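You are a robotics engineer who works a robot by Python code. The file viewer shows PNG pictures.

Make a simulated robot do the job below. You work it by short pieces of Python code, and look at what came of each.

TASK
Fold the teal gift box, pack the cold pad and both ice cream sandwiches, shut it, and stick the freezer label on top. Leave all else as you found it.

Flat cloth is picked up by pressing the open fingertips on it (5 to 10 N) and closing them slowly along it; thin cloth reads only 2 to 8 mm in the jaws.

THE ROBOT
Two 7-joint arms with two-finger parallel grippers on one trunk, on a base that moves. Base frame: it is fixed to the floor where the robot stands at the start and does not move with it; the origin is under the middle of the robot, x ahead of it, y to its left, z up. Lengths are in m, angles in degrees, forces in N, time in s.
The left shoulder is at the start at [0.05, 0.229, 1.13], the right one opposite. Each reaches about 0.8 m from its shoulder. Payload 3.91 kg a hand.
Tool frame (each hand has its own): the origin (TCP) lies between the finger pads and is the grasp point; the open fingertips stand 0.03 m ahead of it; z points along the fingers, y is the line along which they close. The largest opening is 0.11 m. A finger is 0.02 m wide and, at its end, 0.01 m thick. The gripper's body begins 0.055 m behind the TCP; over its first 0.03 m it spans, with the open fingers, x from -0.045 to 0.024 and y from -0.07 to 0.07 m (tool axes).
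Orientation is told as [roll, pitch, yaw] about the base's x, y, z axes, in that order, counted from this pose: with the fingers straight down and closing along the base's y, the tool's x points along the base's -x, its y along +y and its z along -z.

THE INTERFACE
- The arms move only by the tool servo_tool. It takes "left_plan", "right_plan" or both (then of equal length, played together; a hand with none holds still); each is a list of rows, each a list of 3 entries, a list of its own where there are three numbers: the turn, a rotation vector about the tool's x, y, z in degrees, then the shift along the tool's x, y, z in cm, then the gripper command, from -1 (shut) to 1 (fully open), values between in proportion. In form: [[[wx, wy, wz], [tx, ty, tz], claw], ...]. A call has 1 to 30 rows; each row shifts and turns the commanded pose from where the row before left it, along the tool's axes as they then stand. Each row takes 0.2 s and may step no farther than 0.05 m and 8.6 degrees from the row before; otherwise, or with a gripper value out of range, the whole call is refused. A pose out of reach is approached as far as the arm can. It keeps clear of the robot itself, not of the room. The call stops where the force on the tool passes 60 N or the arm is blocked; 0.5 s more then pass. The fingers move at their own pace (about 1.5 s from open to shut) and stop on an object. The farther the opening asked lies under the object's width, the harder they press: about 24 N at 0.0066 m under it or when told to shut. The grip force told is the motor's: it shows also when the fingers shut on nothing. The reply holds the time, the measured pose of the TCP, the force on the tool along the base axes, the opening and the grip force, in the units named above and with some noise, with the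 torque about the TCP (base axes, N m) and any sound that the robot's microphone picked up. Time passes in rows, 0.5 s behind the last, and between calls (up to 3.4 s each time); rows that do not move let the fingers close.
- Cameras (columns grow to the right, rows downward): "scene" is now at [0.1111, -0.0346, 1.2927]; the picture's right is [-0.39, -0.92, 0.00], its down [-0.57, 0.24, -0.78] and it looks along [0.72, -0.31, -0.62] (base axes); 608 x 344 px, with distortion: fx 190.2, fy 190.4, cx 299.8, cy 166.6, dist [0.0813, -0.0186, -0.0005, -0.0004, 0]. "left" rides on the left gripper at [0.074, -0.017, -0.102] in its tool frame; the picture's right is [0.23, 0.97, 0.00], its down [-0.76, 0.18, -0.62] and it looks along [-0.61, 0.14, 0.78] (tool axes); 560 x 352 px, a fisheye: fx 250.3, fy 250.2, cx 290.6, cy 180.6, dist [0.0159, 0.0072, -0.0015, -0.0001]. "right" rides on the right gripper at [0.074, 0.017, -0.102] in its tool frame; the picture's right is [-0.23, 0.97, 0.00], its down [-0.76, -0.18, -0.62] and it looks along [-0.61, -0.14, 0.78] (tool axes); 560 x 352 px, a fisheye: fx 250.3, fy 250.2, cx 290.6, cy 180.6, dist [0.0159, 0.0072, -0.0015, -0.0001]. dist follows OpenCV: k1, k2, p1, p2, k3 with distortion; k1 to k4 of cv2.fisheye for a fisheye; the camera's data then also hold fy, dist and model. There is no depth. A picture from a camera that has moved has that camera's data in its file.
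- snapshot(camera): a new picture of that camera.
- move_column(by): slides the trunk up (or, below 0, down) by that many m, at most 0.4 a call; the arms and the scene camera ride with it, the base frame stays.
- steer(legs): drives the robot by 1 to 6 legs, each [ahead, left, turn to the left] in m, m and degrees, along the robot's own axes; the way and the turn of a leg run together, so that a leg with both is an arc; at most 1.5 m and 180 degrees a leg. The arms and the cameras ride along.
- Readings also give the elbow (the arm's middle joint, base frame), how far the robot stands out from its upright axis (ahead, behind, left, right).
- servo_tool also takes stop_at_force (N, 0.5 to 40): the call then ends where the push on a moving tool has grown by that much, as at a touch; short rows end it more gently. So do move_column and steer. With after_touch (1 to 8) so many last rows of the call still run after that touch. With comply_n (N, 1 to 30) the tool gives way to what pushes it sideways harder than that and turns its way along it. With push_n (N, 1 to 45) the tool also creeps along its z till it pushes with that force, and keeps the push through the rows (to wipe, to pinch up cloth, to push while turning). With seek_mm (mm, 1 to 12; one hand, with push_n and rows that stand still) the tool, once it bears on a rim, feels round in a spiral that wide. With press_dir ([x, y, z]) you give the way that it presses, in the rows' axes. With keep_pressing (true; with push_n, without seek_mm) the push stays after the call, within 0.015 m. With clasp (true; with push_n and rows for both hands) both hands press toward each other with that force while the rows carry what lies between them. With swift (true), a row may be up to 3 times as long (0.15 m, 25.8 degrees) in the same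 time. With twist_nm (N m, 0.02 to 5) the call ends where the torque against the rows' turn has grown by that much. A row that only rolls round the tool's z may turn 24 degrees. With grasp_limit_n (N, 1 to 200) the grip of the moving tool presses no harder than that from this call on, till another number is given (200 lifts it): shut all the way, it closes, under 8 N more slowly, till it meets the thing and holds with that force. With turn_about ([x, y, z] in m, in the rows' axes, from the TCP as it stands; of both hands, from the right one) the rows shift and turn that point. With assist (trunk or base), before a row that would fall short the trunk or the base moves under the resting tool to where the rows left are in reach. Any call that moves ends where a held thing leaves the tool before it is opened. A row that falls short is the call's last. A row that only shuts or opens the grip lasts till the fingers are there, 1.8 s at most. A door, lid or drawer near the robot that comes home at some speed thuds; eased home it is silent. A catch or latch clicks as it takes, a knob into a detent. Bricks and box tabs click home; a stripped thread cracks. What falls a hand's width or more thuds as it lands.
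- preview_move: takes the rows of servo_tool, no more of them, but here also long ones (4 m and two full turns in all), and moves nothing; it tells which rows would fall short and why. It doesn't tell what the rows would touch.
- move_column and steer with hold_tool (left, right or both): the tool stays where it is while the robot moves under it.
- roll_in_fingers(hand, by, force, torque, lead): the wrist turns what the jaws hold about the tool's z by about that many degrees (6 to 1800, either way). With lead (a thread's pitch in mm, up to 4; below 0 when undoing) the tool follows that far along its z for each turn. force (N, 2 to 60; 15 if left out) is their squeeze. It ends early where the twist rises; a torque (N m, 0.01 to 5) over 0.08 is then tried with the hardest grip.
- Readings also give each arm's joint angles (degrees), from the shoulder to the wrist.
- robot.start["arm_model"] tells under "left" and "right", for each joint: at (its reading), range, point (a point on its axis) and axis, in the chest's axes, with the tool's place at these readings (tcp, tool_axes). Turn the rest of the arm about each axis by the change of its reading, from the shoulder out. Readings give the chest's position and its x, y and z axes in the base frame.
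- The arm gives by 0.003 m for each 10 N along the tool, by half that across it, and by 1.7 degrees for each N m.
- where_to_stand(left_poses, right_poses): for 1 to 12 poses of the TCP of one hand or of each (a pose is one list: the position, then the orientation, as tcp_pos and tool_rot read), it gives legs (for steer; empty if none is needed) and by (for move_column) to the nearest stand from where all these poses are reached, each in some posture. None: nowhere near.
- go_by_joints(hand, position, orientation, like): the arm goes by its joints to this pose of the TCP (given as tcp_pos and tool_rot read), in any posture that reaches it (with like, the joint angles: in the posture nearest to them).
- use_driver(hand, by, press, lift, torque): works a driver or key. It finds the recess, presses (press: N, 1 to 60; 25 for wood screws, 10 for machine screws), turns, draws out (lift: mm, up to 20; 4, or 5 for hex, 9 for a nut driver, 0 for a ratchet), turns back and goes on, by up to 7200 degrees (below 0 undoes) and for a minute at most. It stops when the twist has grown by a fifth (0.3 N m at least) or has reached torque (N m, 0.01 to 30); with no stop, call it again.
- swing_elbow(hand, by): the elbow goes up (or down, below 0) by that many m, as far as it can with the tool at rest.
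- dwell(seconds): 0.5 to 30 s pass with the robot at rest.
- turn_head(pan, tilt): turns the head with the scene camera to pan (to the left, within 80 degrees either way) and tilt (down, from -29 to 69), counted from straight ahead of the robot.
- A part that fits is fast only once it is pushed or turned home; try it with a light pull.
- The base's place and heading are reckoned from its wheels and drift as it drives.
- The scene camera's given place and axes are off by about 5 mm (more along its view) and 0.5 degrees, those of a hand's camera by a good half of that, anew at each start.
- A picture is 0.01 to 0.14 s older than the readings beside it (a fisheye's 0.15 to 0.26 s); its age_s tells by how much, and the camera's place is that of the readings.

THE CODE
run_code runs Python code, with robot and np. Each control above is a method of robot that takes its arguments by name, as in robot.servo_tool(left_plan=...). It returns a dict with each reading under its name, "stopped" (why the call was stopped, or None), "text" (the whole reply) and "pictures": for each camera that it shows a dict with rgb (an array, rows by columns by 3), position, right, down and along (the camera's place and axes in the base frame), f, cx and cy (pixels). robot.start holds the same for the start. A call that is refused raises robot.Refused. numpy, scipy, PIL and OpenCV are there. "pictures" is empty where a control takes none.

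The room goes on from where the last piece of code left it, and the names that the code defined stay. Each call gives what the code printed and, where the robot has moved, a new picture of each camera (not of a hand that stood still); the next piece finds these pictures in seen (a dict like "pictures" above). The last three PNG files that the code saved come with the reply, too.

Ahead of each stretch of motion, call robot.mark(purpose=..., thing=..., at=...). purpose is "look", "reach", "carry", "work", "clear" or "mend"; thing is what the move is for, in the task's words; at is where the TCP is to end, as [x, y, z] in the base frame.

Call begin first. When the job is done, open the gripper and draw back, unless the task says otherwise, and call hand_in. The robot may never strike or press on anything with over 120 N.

Request:
begin()

```text
The code runs in /workdir/runs/start0.
clock: 0.0
left_tcp_pos: [0.3523, -0.0184, 1.0894]
left_tool_rot: [0.0, 0.0, 0.1]
left_contact_force: [-0.3, 0.1, -0.3]
left_torque: [0.01, 0.02, 0.04]
left_opening: 0.1099
left_gripper_force: 0.1
left_joint angles: [102.8, 11.6, -75.8, 101.3, -74.1, 103.6, -86.8]
left_elbow: [0.3502, 0.2706, 1.2059]
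right_tcp_pos: [0.1323, -0.4798, 1.0901]
right_tool_rot: [-0.1, -0.1, 0.1]
right_contact_force: [0.1, 0.7, 0.1]
right_torque: [-0.01, -0.02, -0.02]
right_opening: 0.1099
right_gripper_force: 0.0
right_joint angles: [101.7, 6.9, 61.0, 127.9, 63.3, 103.5, 38.9]
right_elbow: [0.3451, -0.2859, 1.2004]
trunk travel left (down, up): [-0.35, 0.153]
robot x, y, heading: [0.0009, 0.0018, 0.1]
stands out: [0.414, 0.295, 0.327, 0.55]
chest position: [-0.0002, 0.0007, 1.1291]
chest axes: [[1.0, 0.0, 0.0], [0.0, 1.0, 0.0], [0.0, 0.0, 1.0]]
head pan, tilt: [-23.0, 38.5]
at 0 s; pictures: scene, right, left
```

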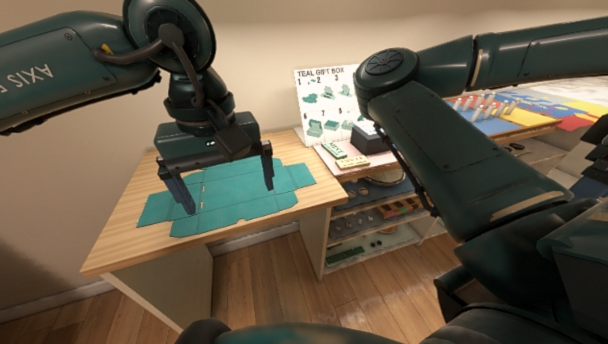

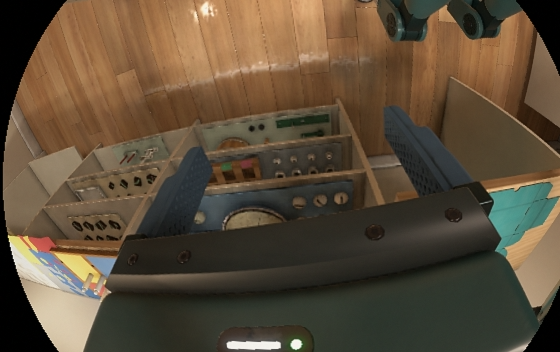

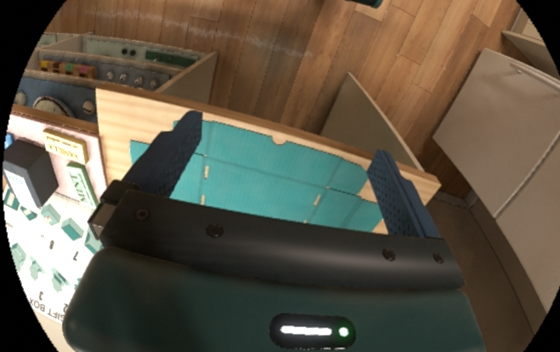

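```python
import cv2, os, json
from PIL import Image
print(os.getcwd(), os.listdir('.'))
print(robot.start.keys())
for k,v in robot.start.items():
    if k not in('pictures','text'): print(k, v)
P=robot.start['pictures']
for c in P:
    print(c,{k:(v if k!='rgb' else v.shape) for k,v in P[c].items()})
def save(img,name,s=1,box=None):
    a=img
    if box is not None:
        a=a[box[1]:box[3],box[0]:box[2]]
    if s!=1: a=cv2.resize(a,None,fx=s,fy=s,interpolation=cv2.INTER_CUBIC)
    Image.fromarray(a).save(name)
save(P['scene']['rgb'],'a.png',3)
save(P['scene']['rgb'],'b.png',8,(280,50,420,190))
print([m for m in dir(robot) if not m.startswith('_')])
```

```text
/workdir/runs/start0 ['now.json', '.link', '.new', '.mark', '.shown', 'printed.txt', 'pics']
dict_keys(['stopped', 'text', 'clock', 'left_tcp_pos', 'left_tool_rot', 'left_contact_force', 'left_torque', 'left_opening', 'left_gripper_force', 'left_joint angles', 'left_elbow', 'right_tcp_pos', 'right_tool_rot', 'right_contact_force', 'right_torque', 'right_opening', 'right_gripper_force', 'right_joint angles', 'right_elbow', 'trunk travel left (down, up)', 'robot x, y, heading', 'stands out', 'chest position', 'chest axes', 'head pan, tilt', 'pictures', 'arm_model'])
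stopped None
clock 0.0
left_tcp_pos [0.3523, -0.0184, 1.0894]
left_tool_rot [0.0, 0.0, 0.1]
left_contact_force [-0.3, 0.1, -0.3]
left_torque [0.01, 0.02, 0.04]
left_opening 0.1099
left_gripper_force 0.1
left_joint angles [102.8, 11.6, -75.8, 101.3, -74.1, 103.6, -86.8]
left_elbow [0.3502, 0.2706, 1.2059]
right_tcp_pos [0.1323, -0.4798, 1.0901]
right_tool_rot [-0.1, -0.1, 0.1]
right_contact_force [0.1, 0.7, 0.1]
right_torque [-0.01, -0.02, -0.02]
right_opening 0.1099
right_gripper_force 0.0
right_joint angles [101.7, 6.9, 61.0, 127.9, 63.3, 103.5, 38.9]
right_elbow [0.3451, -0.2859, 1.2004]
trunk travel left (down, up) [-0.35, 0.153]
robot x, y, heading [0.0009, 0.0018, 0.1]
stands out [0.414, 0.295, 0.327, 0.55]
chest position [-0.0002, 0.0007, 1.1291]
chest axes [[1.0, 0.0, 0.0], [0.0, 1.0, 0.0], [0.0, 0.0, 1.0]]
head pan, tilt [-23.0, 38.5]
arm_model {'left': {'at': [102.82, 11.58, -75.77, 101.31, -74.06, 103.58, -86.78], 'range': [[-66.0, 170.0], [-23.0, 147.0], [-147.0, 147.0], [2.0, 144.0], [-164.0, 164.0], [-115.0, 115.0], [-172.0, 172.0]], 'point': [[0.05, 0.1646, 0.0], [0.05, 0.229, 0.0], [0.1388, 0.2477, 0.0202], [0.3488, 0.2722, 0.073], [0.3628, 0.1793, 0.1009], [0.3516, -0.0187, 0.1488], [0.3517, -0.0187, 0.0938]], 'axis': [[0.0, -1.0, 0.0], [-0.2218, 0.0, 0.9751], [-0.9553, -0.2007, -0.2173], [0.2631, -0.2408, -0.9342], [0.0549, 0.9705, -0.2347], [0.9984, -0.056, 0.0017], [-0.0017, 0.0, 1.0]], 'slides': [False, False, False, False, False, False, False], 'tcp': [0.352, -0.0187, -0.0412], 'tool_axes': [[-1.0, -0.0002, -0.0017], [-0.0002, 1.0, 0.0], [0.0017, 0.0, -1.0]]}, 'right': {'at': [101.69, 6.92, 61.01, 127.87, 63.33, 103.51, 38.94], 'range': [[-66.0, 170.0], [-23.0, 147.0], [-147.0, 147.0], [2.0, 144.0], [-164.0, 164.0], [-115.0, 115.0], [-172.0, 172.0]],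 'point': [[0.05, -0.1646, 0.0], [0.05, -0.229, 0.0], [0.1404, -0.2402, 0.0187], [0.3473, -0.2837, 0.0714], [0.2876, -0.355, 0.1027], [0.1334, -0.4797, 0.1505], [0.1334, -0.4798, 0.0955]], 'axis': [[0.0, -1.0, 0.0], [0.2027, 0.0, -0.9792], [0.9721, -0.1206, 0.2012], [0.1201, -0.4812, -0.8684], [-0.7558, -0.6114, 0.2343], [0.6291, -0.7773, 0.0009], [-0.0001, -0.0012, -1.0]], 'slides': [False, False, False, False, False, False, False], 'tcp': [0.1334, -0.4799, -0.0395], 'tool_axes': [[-1.0, -0.0007, 0.0001], [-0.0007, 1.0, -0.0012], [-0.0001, -0.0012, -1.0]]}}
scene {'position': array([ 0.1111, -0.0346,  1.2927]), 'right': array([-0.39  , -0.9208,  0.    ]), 'down': array([-0.5731,  0.2428, -0.7827]), 'along': array([ 0.7207, -0.3052, -0.6224]), 'f': 190.2, 'cx': 299.8, 'cy': 166.6, 'fy': 190.4, 'dist': array([ 0.0813, -0.0186, -0.0005, -0.0004,  0.    ]), 'model': 'radial', 'age_s': 0.1, 'rgb': (344, 608, 3)}
right {'position': array([ 0.0597, -0.4626,  1.1922]), 'right': array([ 0.2255,  0.9742, -0.002 ]), 'down': array([ 0.7615, -0.1749,  0.6242]), 'along': array([ 0.6077, -0.1424, -0.7813]), 'f': 250.3, 'cx': 290.6, 'cy': 180.6, 'fy': 250.2, 'dist': array([ 0.0159,  0.0072, -0.0015, -0.0001]), 'model': 'fisheye', 'age_s': 0.177, 'rgb': (352, 560, 3)}
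left {'position': array([ 0.2789, -0.0357,  1.1928]), 'right': array([-2.272e-01,  9.738e-01, -9.000e-04]), 'down': array([0.7602, 0.1779, 0.6249]), 'along': array([ 0.6087,  0.1413, -0.7807]), 'f': 250.3, 'cx': 290.6, 'cy': 180.6, 'fy': 250.2, 'dist': array([ 0.0159,  0.0072, -0.0015, -0.0001]), 'model': 'fisheye', 'age_s': 0.188, 'rgb': (352, 560, 3)}
['Refused', 'start']
at 0 s; pictures: a.png, b.png
```

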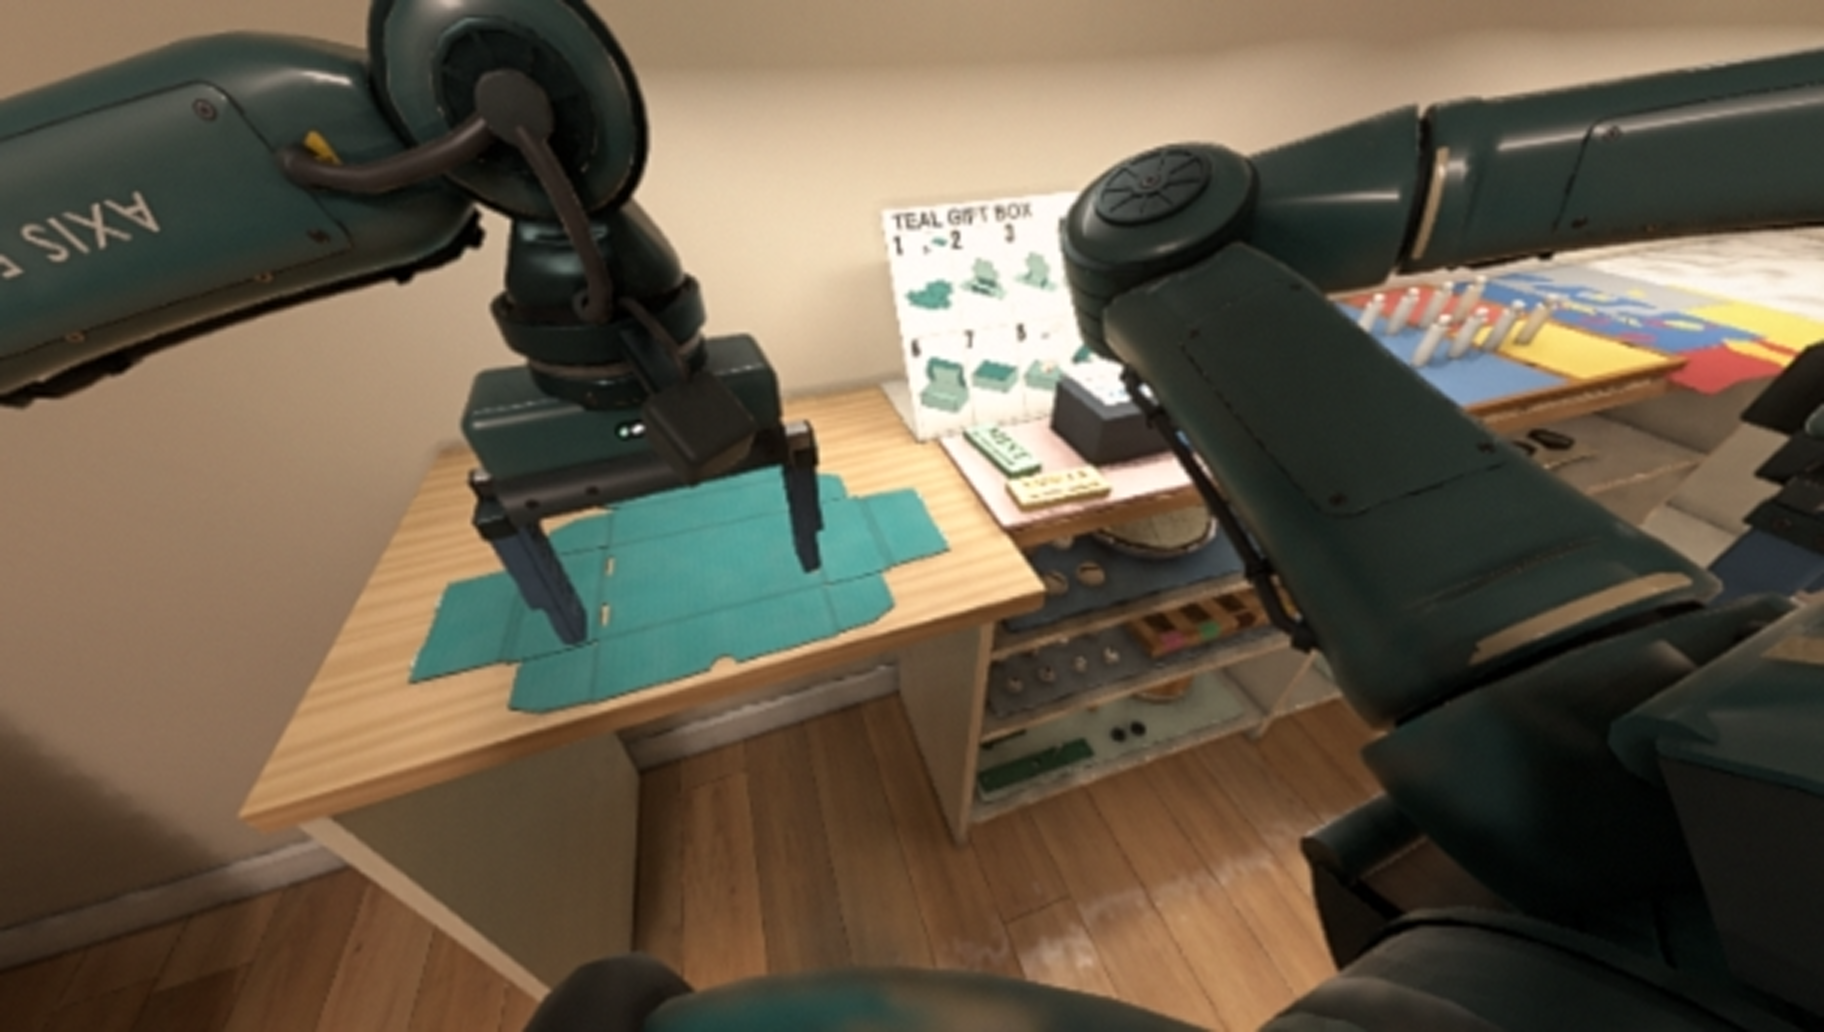

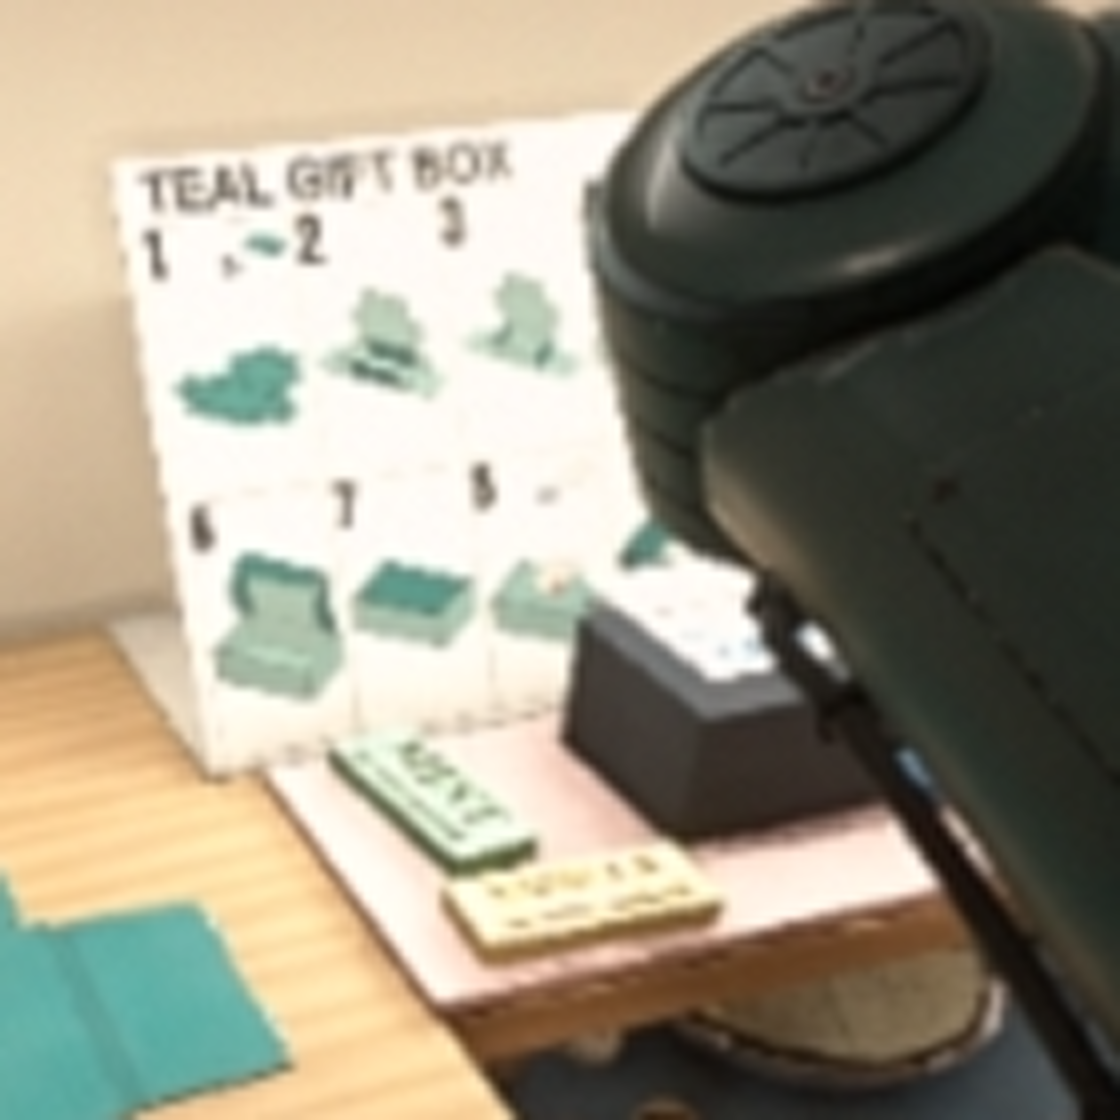

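```python
from scipy.spatial.transform import Rotation as Rot
np.set_printoptions(precision=4,suppress=True,linewidth=160)
def camR(c): return np.array([c['right'],c['down'],c['along']])
def camK(c): return np.array([[c['f'],0,c['cx']],[0,c.get('fy',c['f']),c['cy']],[0,0,1.]])
def proj(c,X):
    X=np.atleast_2d(np.asarray(X,float)); Pc=(X-c['position'])@camR(c).T
    d=c['dist']
    if c['model']=='fisheye':
        r=np.hypot(Pc[:,0],Pc[:,1]); th=np.arctan2(r,Pc[:,2])
        td=th*(1+d[0]*th**2+d[1]*th**4+d[2]*th**6+d[3]*th**8)
        s=td/np.maximum(r,1e-9); x=Pc[:,0]*s; y=Pc[:,1]*s
    else:
        z=np.maximum(Pc[:,2],1e-4)
        x0=Pc[:,0]/z; y0=Pc[:,1]/z; r2=x0**2+y0**2
        bad=r2>4.2
        k=1+d[0]*r2+d[1]*r2**2+d[4]*r2**3
        x=x0*k+2*d[2]*x0*y0+d[3]*(r2+2*x0**2); y=y0*k+d[2]*(r2+2*y0**2)+2*d[3]*x0*y0
        x[bad]=100;y[bad]=100
    return np.stack([c['f']*x+c['cx'],c['fy']*y+c['cy']],1)
def ray(c,uv):
    uv=np.atleast_2d(np.asarray(uv,float)); d=c['dist']
    if c['model']=='fisheye':
        x=(uv[:,0]-c['cx'])/c['f']; y=(uv[:,1]-c['cy'])/c['fy']; td=np.hypot(x,y); th=td.copy()
        for i in range(12): th=td/(1+d[0]*th**2+d[1]*th**4+d[2]*th**6+d[3]*th**8)
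        s=np.sin(th)/np.maximum(td,1e-9); v=np.stack([x*s,y*s,np.cos(th)],1)
    else:
        p=cv2.undistortPointsIter(uv.reshape(-1,1,2),camK(c),np.array(d,float),None,None,(3,100,1e-9)).reshape(-1,2)
        v=np.c_[p,np.ones(len(p))]; v/=np.linalg.norm(v,axis=1)[:,None]
    return v@camR(c)
def onz(c,uv,z):
    v=ray(c,uv); t=(z-c['position'][2])/v[:,2]; return c['position']+v*t[:,None]
def tri(obs):
    A=np.zeros((3,3));b=np.zeros(3)
    for c,uv in obs:
        v=ray(c,uv)[0]; M=np.eye(3)-np.outer(v,v); A+=M; b+=M@c['position']
    X=np.linalg.solve(A,b)
    return X,[np.round(proj(c,X)[0]-uv,1) for c,uv in obs]
def ortho(c,z,x0,x1,y0,y1,res=0.001,grid=0.05,name=None):
    xs=np.arange(x1,x0,-res); ys=np.arange(y1,y0,-res)
    Y,X=np.meshgrid(ys,xs); uv=proj(c,np.stack([X.ravel(),Y.ravel(),np.full(X.size,z)],1)).astype(np.float32)
    im=cv2.remap(c['rgb'],uv[:,0].reshape(X.shape),uv[:,1].reshape(X.shape),cv2.INTER_CUBIC)
    im=np.ascontiguousarray(im)
    if grid:
        for gx in np.arange(np.ceil(x0/grid)*grid,x1,grid):
            r=int(round((x1-gx)/res)); cv2.line(im,(0,r),(12,r),(255,0,0),1); cv2.putText(im,'%.2f'%gx,(14,r+4),0,0.4,(255,0,0),1)
            for gy in np.arange(np.ceil(y0/grid)*grid,y1,grid):
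                cc=int(round((y1-gy)/res)); cv2.drawMarker(im,(cc,r),(255,0,0),cv2.MARKER_CROSS,5,1)
        for gy in np.arange(np.ceil(y0/grid)*grid,y1,grid):
            cc=int(round((y1-gy)/res)); cv2.putText(im,'%.2f'%gy,(cc-14,12),0,0.4,(255,0,0),1)
    if name: Image.fromarray(im).save(name)
    return im
def zoom(c,box,s,name,step=10):
    a=c['rgb'][box[1]:box[3],box[0]:box[2]]
    a=np.ascontiguousarray(cv2.resize(a,None,fx=s,fy=s,interpolation=cv2.INTER_CUBIC))
    if step:
        for u in range((box[0]//step+1)*step,box[2],step):
            x=int((u-box[0]+.5)*s); cv2.line(a,(x,0),(x,6),(255,0,0),1)
            cv2.putText(a,str(u),(x-12,18),0,0.38,(255,0,0),1)
        for v in range((box[1]//step+1)*step,box[3],step):
            y=int((v-box[1]+.5)*s); cv2.line(a,(0,y),(6,y),(255,0,0),1)
            cv2.putText(a,str(v),(8,y+4),0,0.38,(255,0,0),1)
    Image.fromarray(a).save(name)
S0,L0,R0=P['scene'],P['left'],P['right']
zoom(L0,(0,50,460,330),3,'a.png',20)
zoom(S0,(70,120,360,290),5,'b.png',10)
# table corners
print(tri([(S0,(347.5,197)),(L0,(96,89))]))
print(tri([(S0,(80,272)),(L0,(441,184))]))
print(tri([(S0,(241,219)),(L0,(279,143))]))
```

```text
(array([ 0.4252, -0.3271,  0.8555]), [array([ 0.1, -0.7]), array([ 0.9, -0.9])])
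(array([0.4845, 0.3219, 0.8453]), [array([-1.8, -1.3]), array([-0.8, -2. ])])
(array([ 0.4794, -0.0102,  0.8438]), [array([-0.8,  0.1]), array([-1.1, -0.5])])
at 0 s; pictures: a.png, b.png
```

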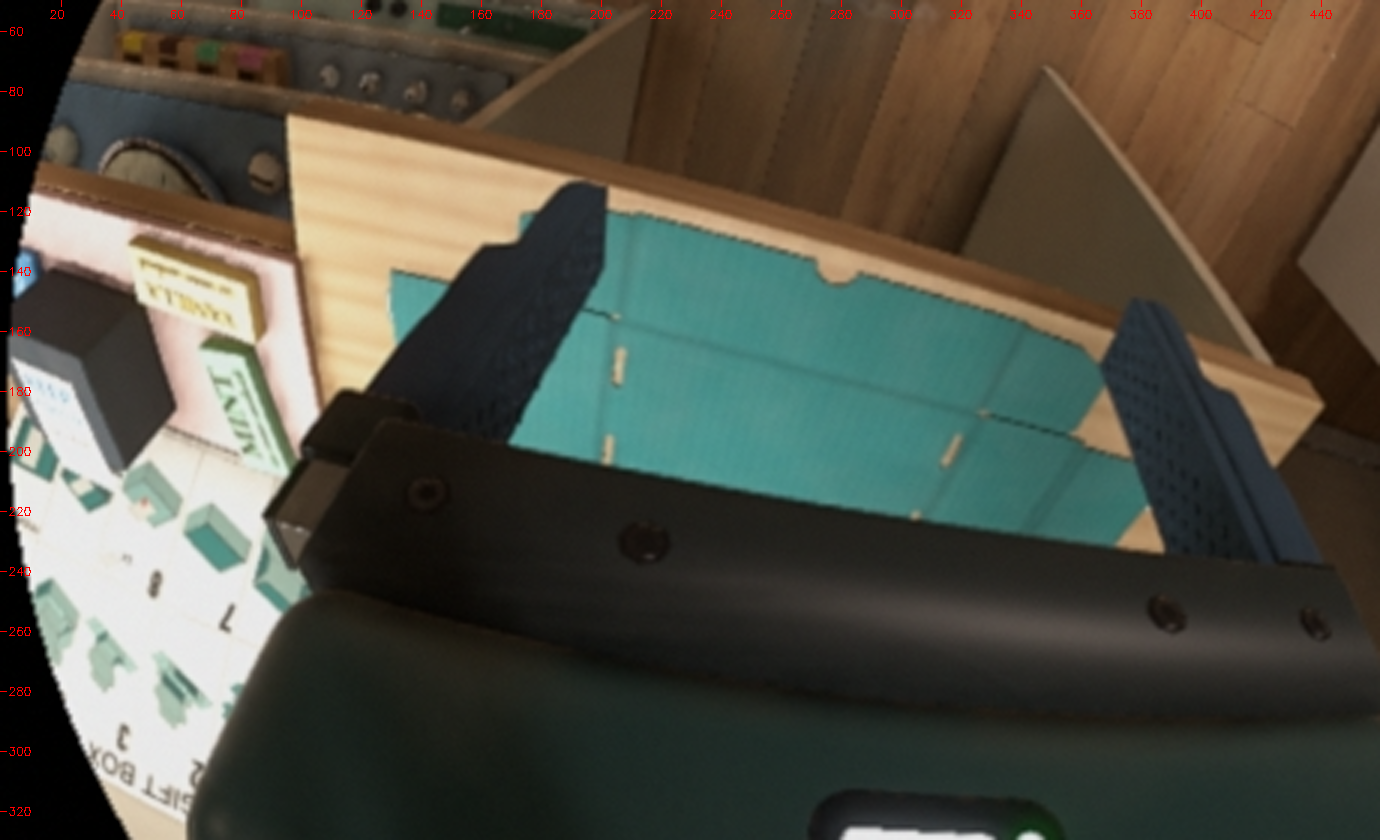

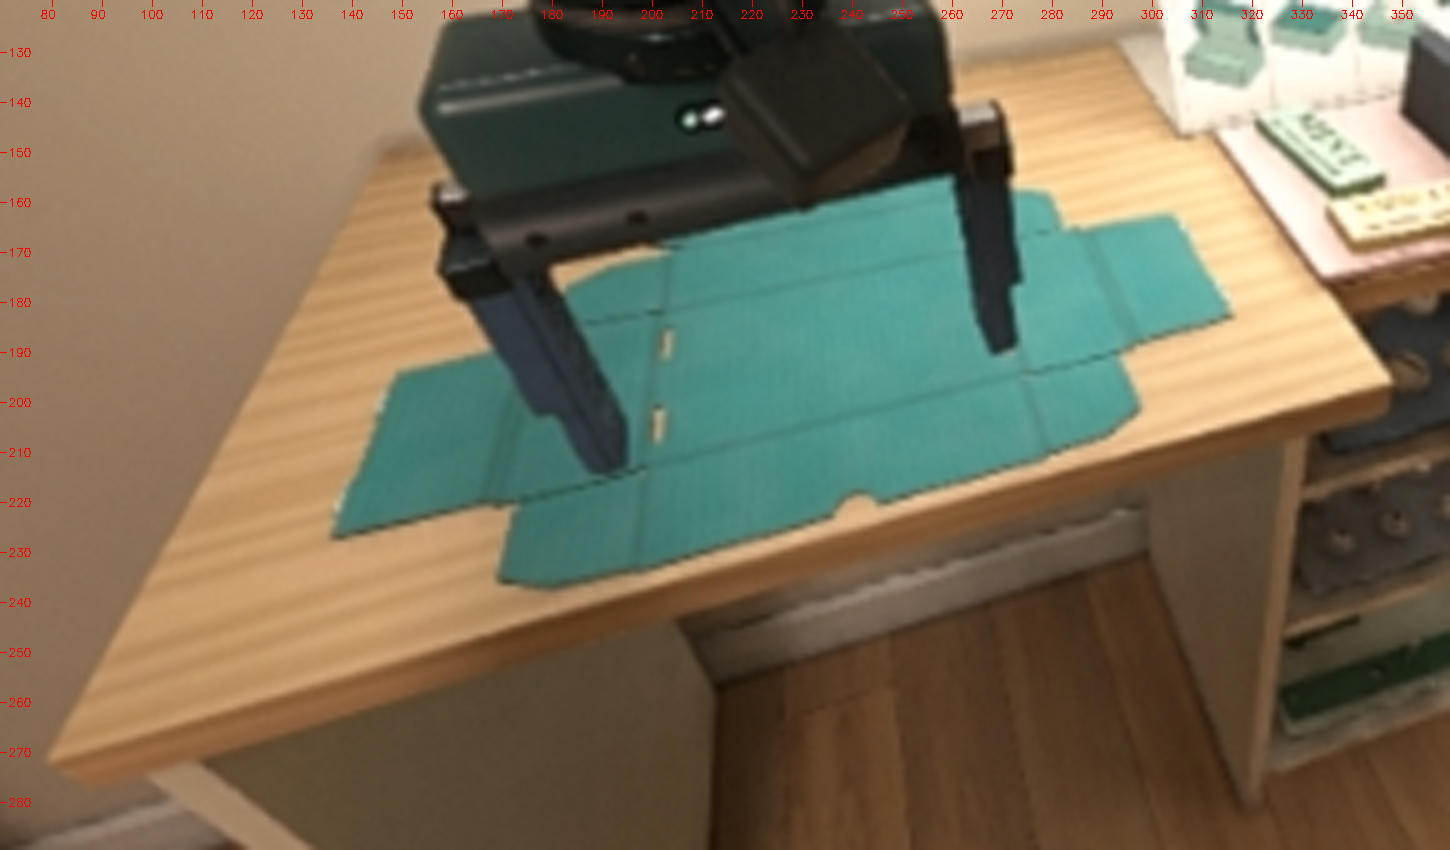

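```python
def snap(cam,n=1):
    ims=[]
    for i in range(n):
        r=robot.snapshot(camera=cam); c=dict(r['pictures'][cam]); ims.append(c['rgb'].astype(np.float32))
    c['rgb']=np.clip(np.mean(ims,0)+.5,0,255).astype(np.uint8)
    global last; last=r
    return c
S0=snap('scene',4); L0=snap('left',4)
print(last['clock'])
ortho(S0,0.85,0.38,1.0,-0.65,0.4,0.0008,name='a.png')
ortho(L0,0.85,0.38,1.0,-0.65,0.4,0.0008,name='b.png')
```

```text
Traceback (most recent call last):
  File "code3", line 10, in <module>
    print(last['clock'])
          ~~~~^^^^^^^^^
KeyError: 'clock'
at 0 s; pictures: none, as the robot has not moved
```

```python
print(last.keys(), last['text'])
ortho(S0,0.85,0.38,1.0,-0.65,0.4,0.0008,name='a.png')
ortho(L0,0.85,0.38,1.0,-0.65,0.4,0.0008,name='b.png')
```

```text
dict_keys(['stopped', 'text', 'taken', 'pictures']) taken
at 0 s; pictures: a.png, b.png
```

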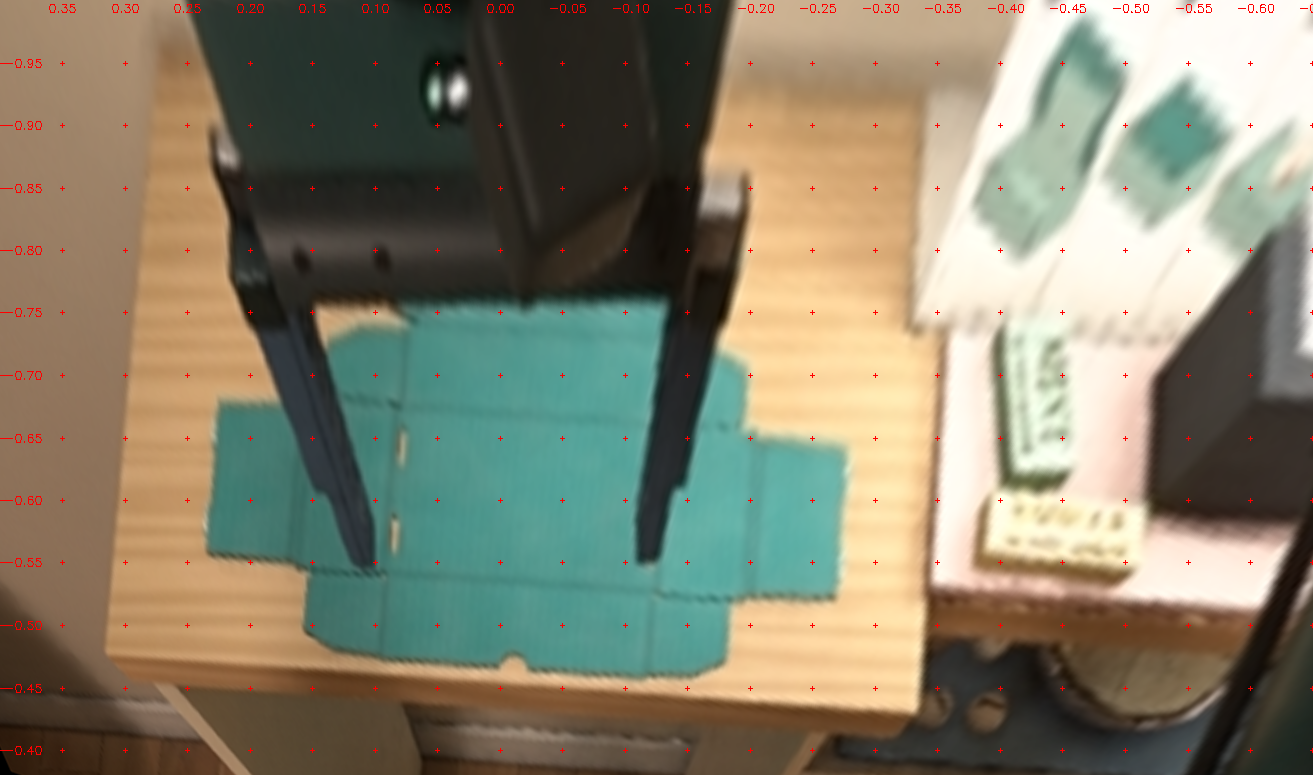

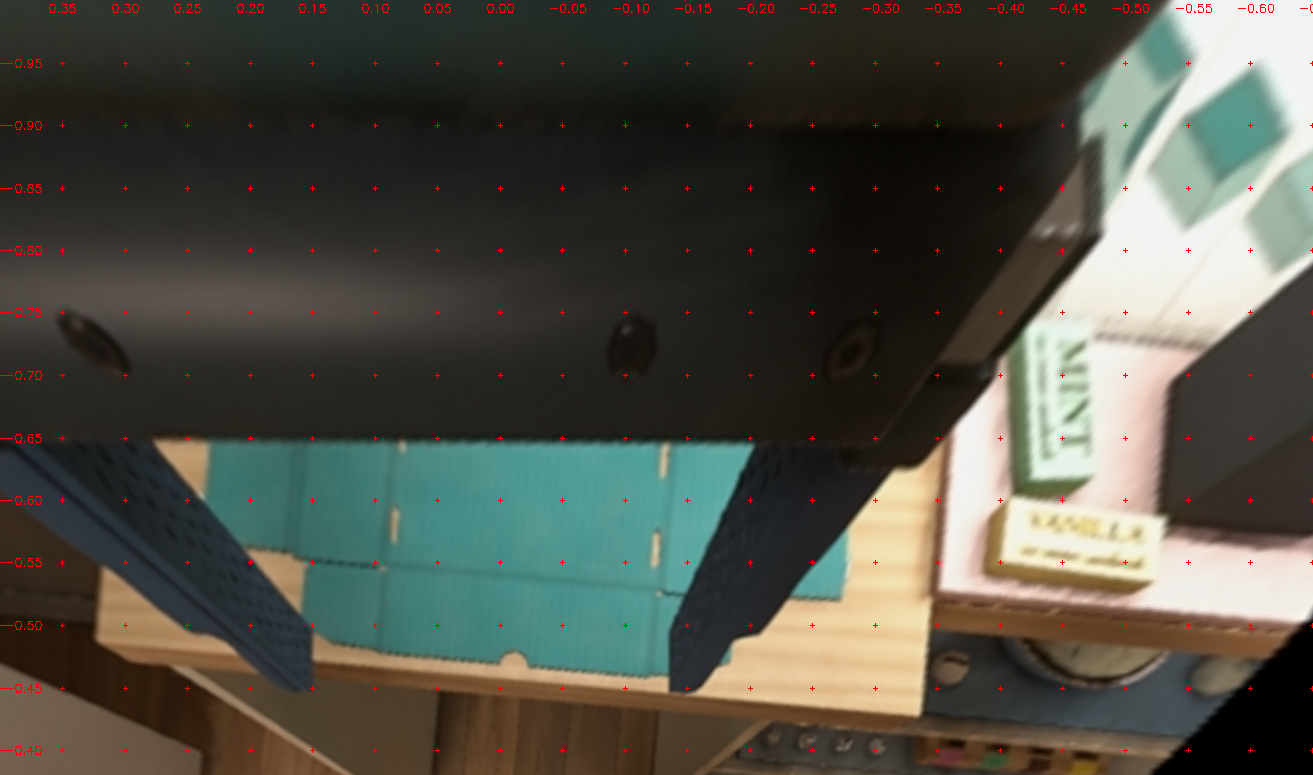

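```python
print('left leg foot',onz(L0,[(349,72)],0), 'right leg foot',onz(S0,[(319.5,281)],0), onz(L0,[(217,53)],0))
print('wheels',onz(R0,[(405,40),(480,40),(385,20),(500,20)],0.06))
RB=np.diag([-1.,1,-1])
def rpy2R(r): return Rot.from_euler('xyz',r,degrees=True).as_matrix()@RB
def R2rpy(R): return Rot.from_matrix(R@RB).as_euler('xyz',degrees=True)
def unit(v): v=np.asarray(v,float); return v/np.linalg.norm(v)
def Rzy(z,y):
    z=unit(z); y=np.asarray(y,float); y=unit(y-z*(y@z)); return np.stack([np.cross(y,z),y,z],1)
def rotv(ax,deg): return Rot.from_rotvec(unit(ax)*np.radians(deg)).as_matrix()
st=dict(robot.start)
grip={'left':1.0,'right':1.0}
def pose(h): return np.array(st[h+'_tcp_pos']),rpy2R(st[h+'_tool_rot'])
def upd(r,show=True):
    for k,v in r.items():
        if k not in('pictures',): st[k]=v
    if show:
        print('t',r.get('clock'),'stopped:',r.get('stopped'))
        for h in('left','right'):
            if h+'_tcp_pos' in r: print(' ',h,r[h+'_tcp_pos'],r[h+'_tool_rot'],'F',r[h+'_contact_force'],'T',r[h+'_torque'],'op',r[h+'_opening'],r[h+'_gripper_force'])
        ex={k:v for k,v in r.items() if not(k.startswith('left_') or k.startswith('right_')) and k not in('pictures','text','clock','stopped','trunk travel left (down, up)','robot x, y, heading','stands out','chest position','chest axes','head pan, tilt')}
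        if ex: print('  ',ex)
    return r
def nsteps(a,b,v,w):
    return max(1,int(np.ceil(max(np.linalg.norm(b[0]-a[0])/v,np.degrees(Rot.from_matrix(a[1].T@b[1]).magnitude())/w)-1e-6)))
def interp(a,b,n):
    rv=Rot.from_matrix(a[1].T@b[1]).as_rotvec()
    return [(a[0]+(b[0]-a[0])*i/n,a[1]@Rot.from_rotvec(rv*i/n).as_matrix(),b[2]) for i in range(1,n+1)]
def torows(a,seq):
    rows=[];p,R=a[0],a[1]
    for q,Q,g in seq:
        rows.append([[float(x) for x in np.degrees(Rot.from_matrix(R.T@Q).as_rotvec())],[float(x) for x in 100*R.T@(q-p)],float(g)]); p,R=q,Q
    return rows
def plan(L=None,R=None,v=0.04,w=8.0,start=None):
    W={h:x for h,x in(('left',L),('right',R)) if x is not None}
    cur={h:(pose(h)+(grip[h],)) if not(start and h in start) else start[h] for h in W}; a0=dict(cur); seq={h:[] for h in W}
    n=max(len(x) for x in W.values())
    for i in range(n):
        tg={}
        for h in W:
            t=W[h][i] if i<len(W[h]) and W[h][i] is not None else (None,None,None)
            t=tuple(t)+(None,)*(3-len(t))
            tg[h]=(cur[h][0] if t[0] is None else np.array(t[0],float),cur[h][1] if t[1] is None else t[1],cur[h][2] if t[2] is None else t[2])
        vi=v[i] if isinstance(v,(list,tuple)) else v
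        k=max(nsteps(cur[h],tg[h],vi,w) for h in W)
        for h in W: seq[h]+=interp(cur[h],tg[h],k); cur[h]=tg[h]
    return {h:torows(a0[h],seq[h]) for h in W},cur,seq
cmd={}
def go(L=None,R=None,v=0.04,w=8.0,start=None,show=True,**kw):
    rows,cur,seq=plan(L,R,v,w,start)
    n=len(next(iter(rows.values())))
    for i in range(0,n,30):
        r=robot.servo_tool(**{h+'_plan':rows[h][i:i+30] for h in rows},**kw)
        upd(r,show)
        for h in rows: grip[h]=rows[h][min(i+29,n-1)][2]
        if r['stopped']: break
    for h in rows: cmd[h]=cur[h]
    return r
def prev(L=None,R=None,v=0.04,w=8.0):
    rows,cur,seq=plan(L,R,v,w)
    n=len(next(iter(rows.values())))
    if n>30:
        rows,cur,seq=plan(L,R,1.0,180)
    r=robot.preview_move(**{h+'_plan':rows[h] for h in rows}); print(n,r['text']); return r
def G(op): return float(np.clip(op/0.055-1,-1,1))
r=prev(L=[((0.42,0.24,1.04),rpy2R([0,-10,-40]))],R=[((0.53,-0.50,1.11),rpy2R([0,-38,5]))])
```

```text
left leg foot [[0.4936 0.3015 0.    ]] right leg foot [[ 0.5242 -0.3408  0.    ]] [[ 0.5382 -0.3321  0.    ]]
wheels [[ 0.2632  0.0187  0.06  ]
 [ 0.2765  0.4551  0.06  ]
 [ 0.1628 -0.0686  0.06  ]
 [ 0.1659  0.595   0.06  ]]
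10 every row is in reach
at 0 s; pictures: scene
```

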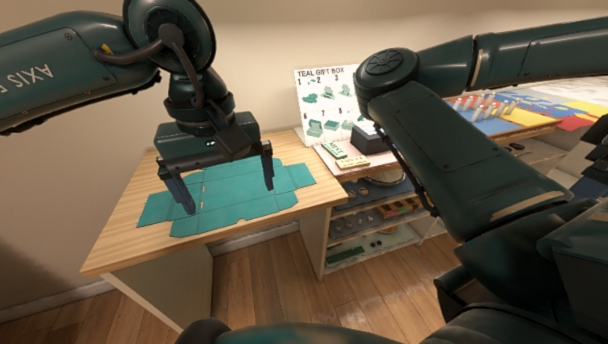

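```python
robot.mark(purpose='look',thing='teal gift box and its instruction card',at=[0.53,-0.50,1.11])
r=go(L=[((0.42,0.24,1.04),rpy2R([0,-15,-40]))],R=[((0.53,-0.50,1.11),rpy2R([0,-38,5]))])
S1=snap('scene',4);L1=snap('left',4);R1=snap('right',4)
print(st['stands out'])
save(R1['rgb'][::-1,::-1],'a.png',3)
ortho(S1,0.85,0.38,1.0,-0.4,0.4,0.0007,name='b.png')
```

```text
t 2.6 stopped: None
  left [0.4195, 0.2398, 1.0388] [0.0, -15.1, -40.2] F [1.0, 0.3, 1.0] T [-0.02, -0.02, -0.01] op 0.1099 0.1
  right [0.5286, -0.4994, 1.1087] [0.2, -37.8, 5.1] F [0.5, -0.5, 0.7] T [0.03, 0.0, 0.02] op 0.1099 0.0
   {"left joints allow a turn about the tool's z of": [0.0, -330.0], "right joints allow a turn about the tool's z of": [70.0, -280.0]}
[0.561, 0.295, 0.566, 0.574]
at 3 s; pictures: scene, right, left, a.png, b.png
```

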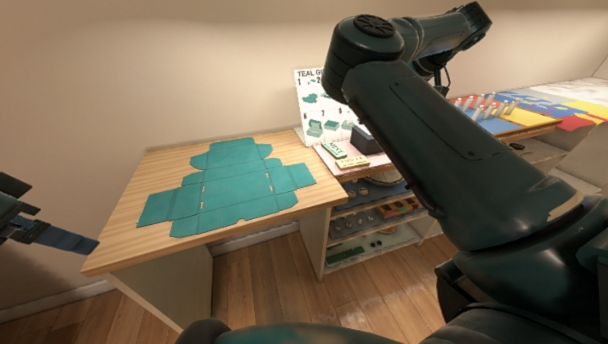

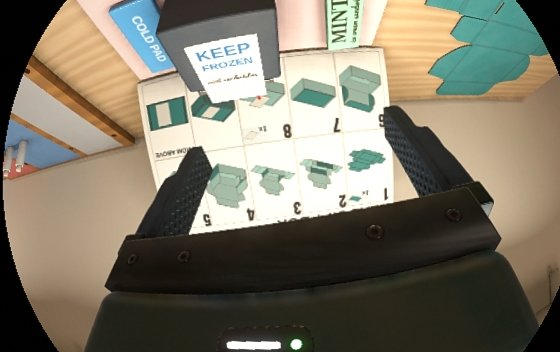

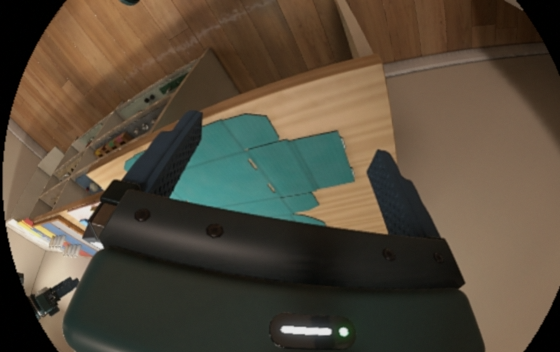

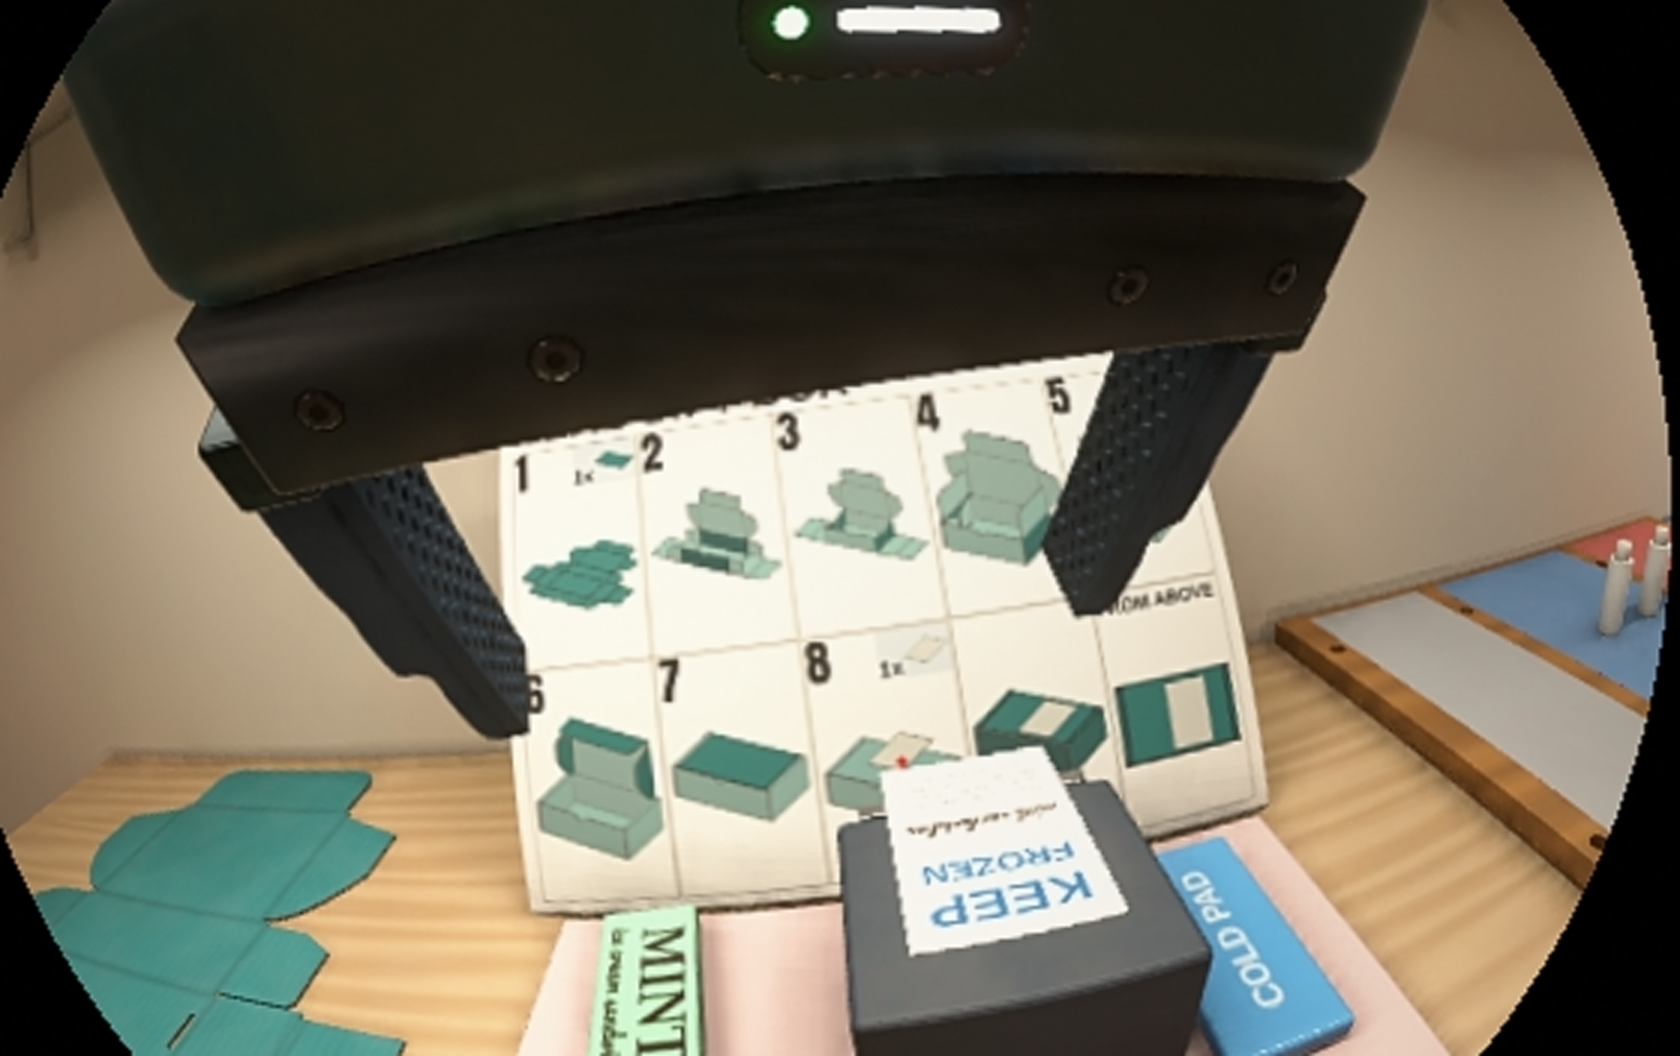

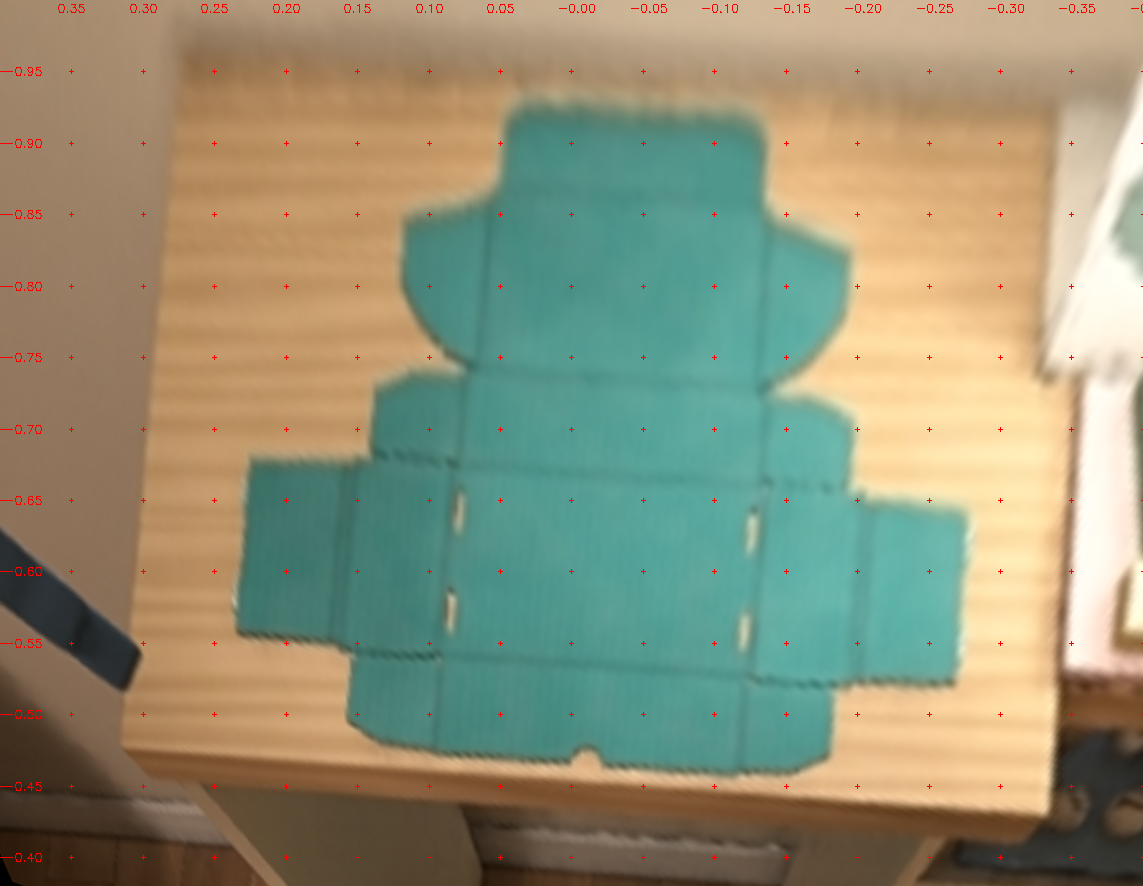

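```python
print(st['left_joint angles'],st['right_joint angles'],st['left_elbow'],st['right_elbow'],st['chest position'])
a=R1['rgb'][::-1,::-1]
save(a,'a.png',7,(160,120,390,225))
save(a,'b.png',6,(160,195,440,320))
zoom(L1,(120,90,400,240),5,'c.png',20)
```

```text
[90.0, 64.0, -71.6, 118.6, -85.1, 91.5, -164.9] [110.9, -5.5, 91.6, 85.0, 107.1, 88.6, 95.6] [0.2027, 0.4989, 1.1364] [0.3408, -0.2176, 1.2409] [-0.0003, 0.0006, 1.1292]
at 3 s; pictures: a.png, b.png, c.png
```

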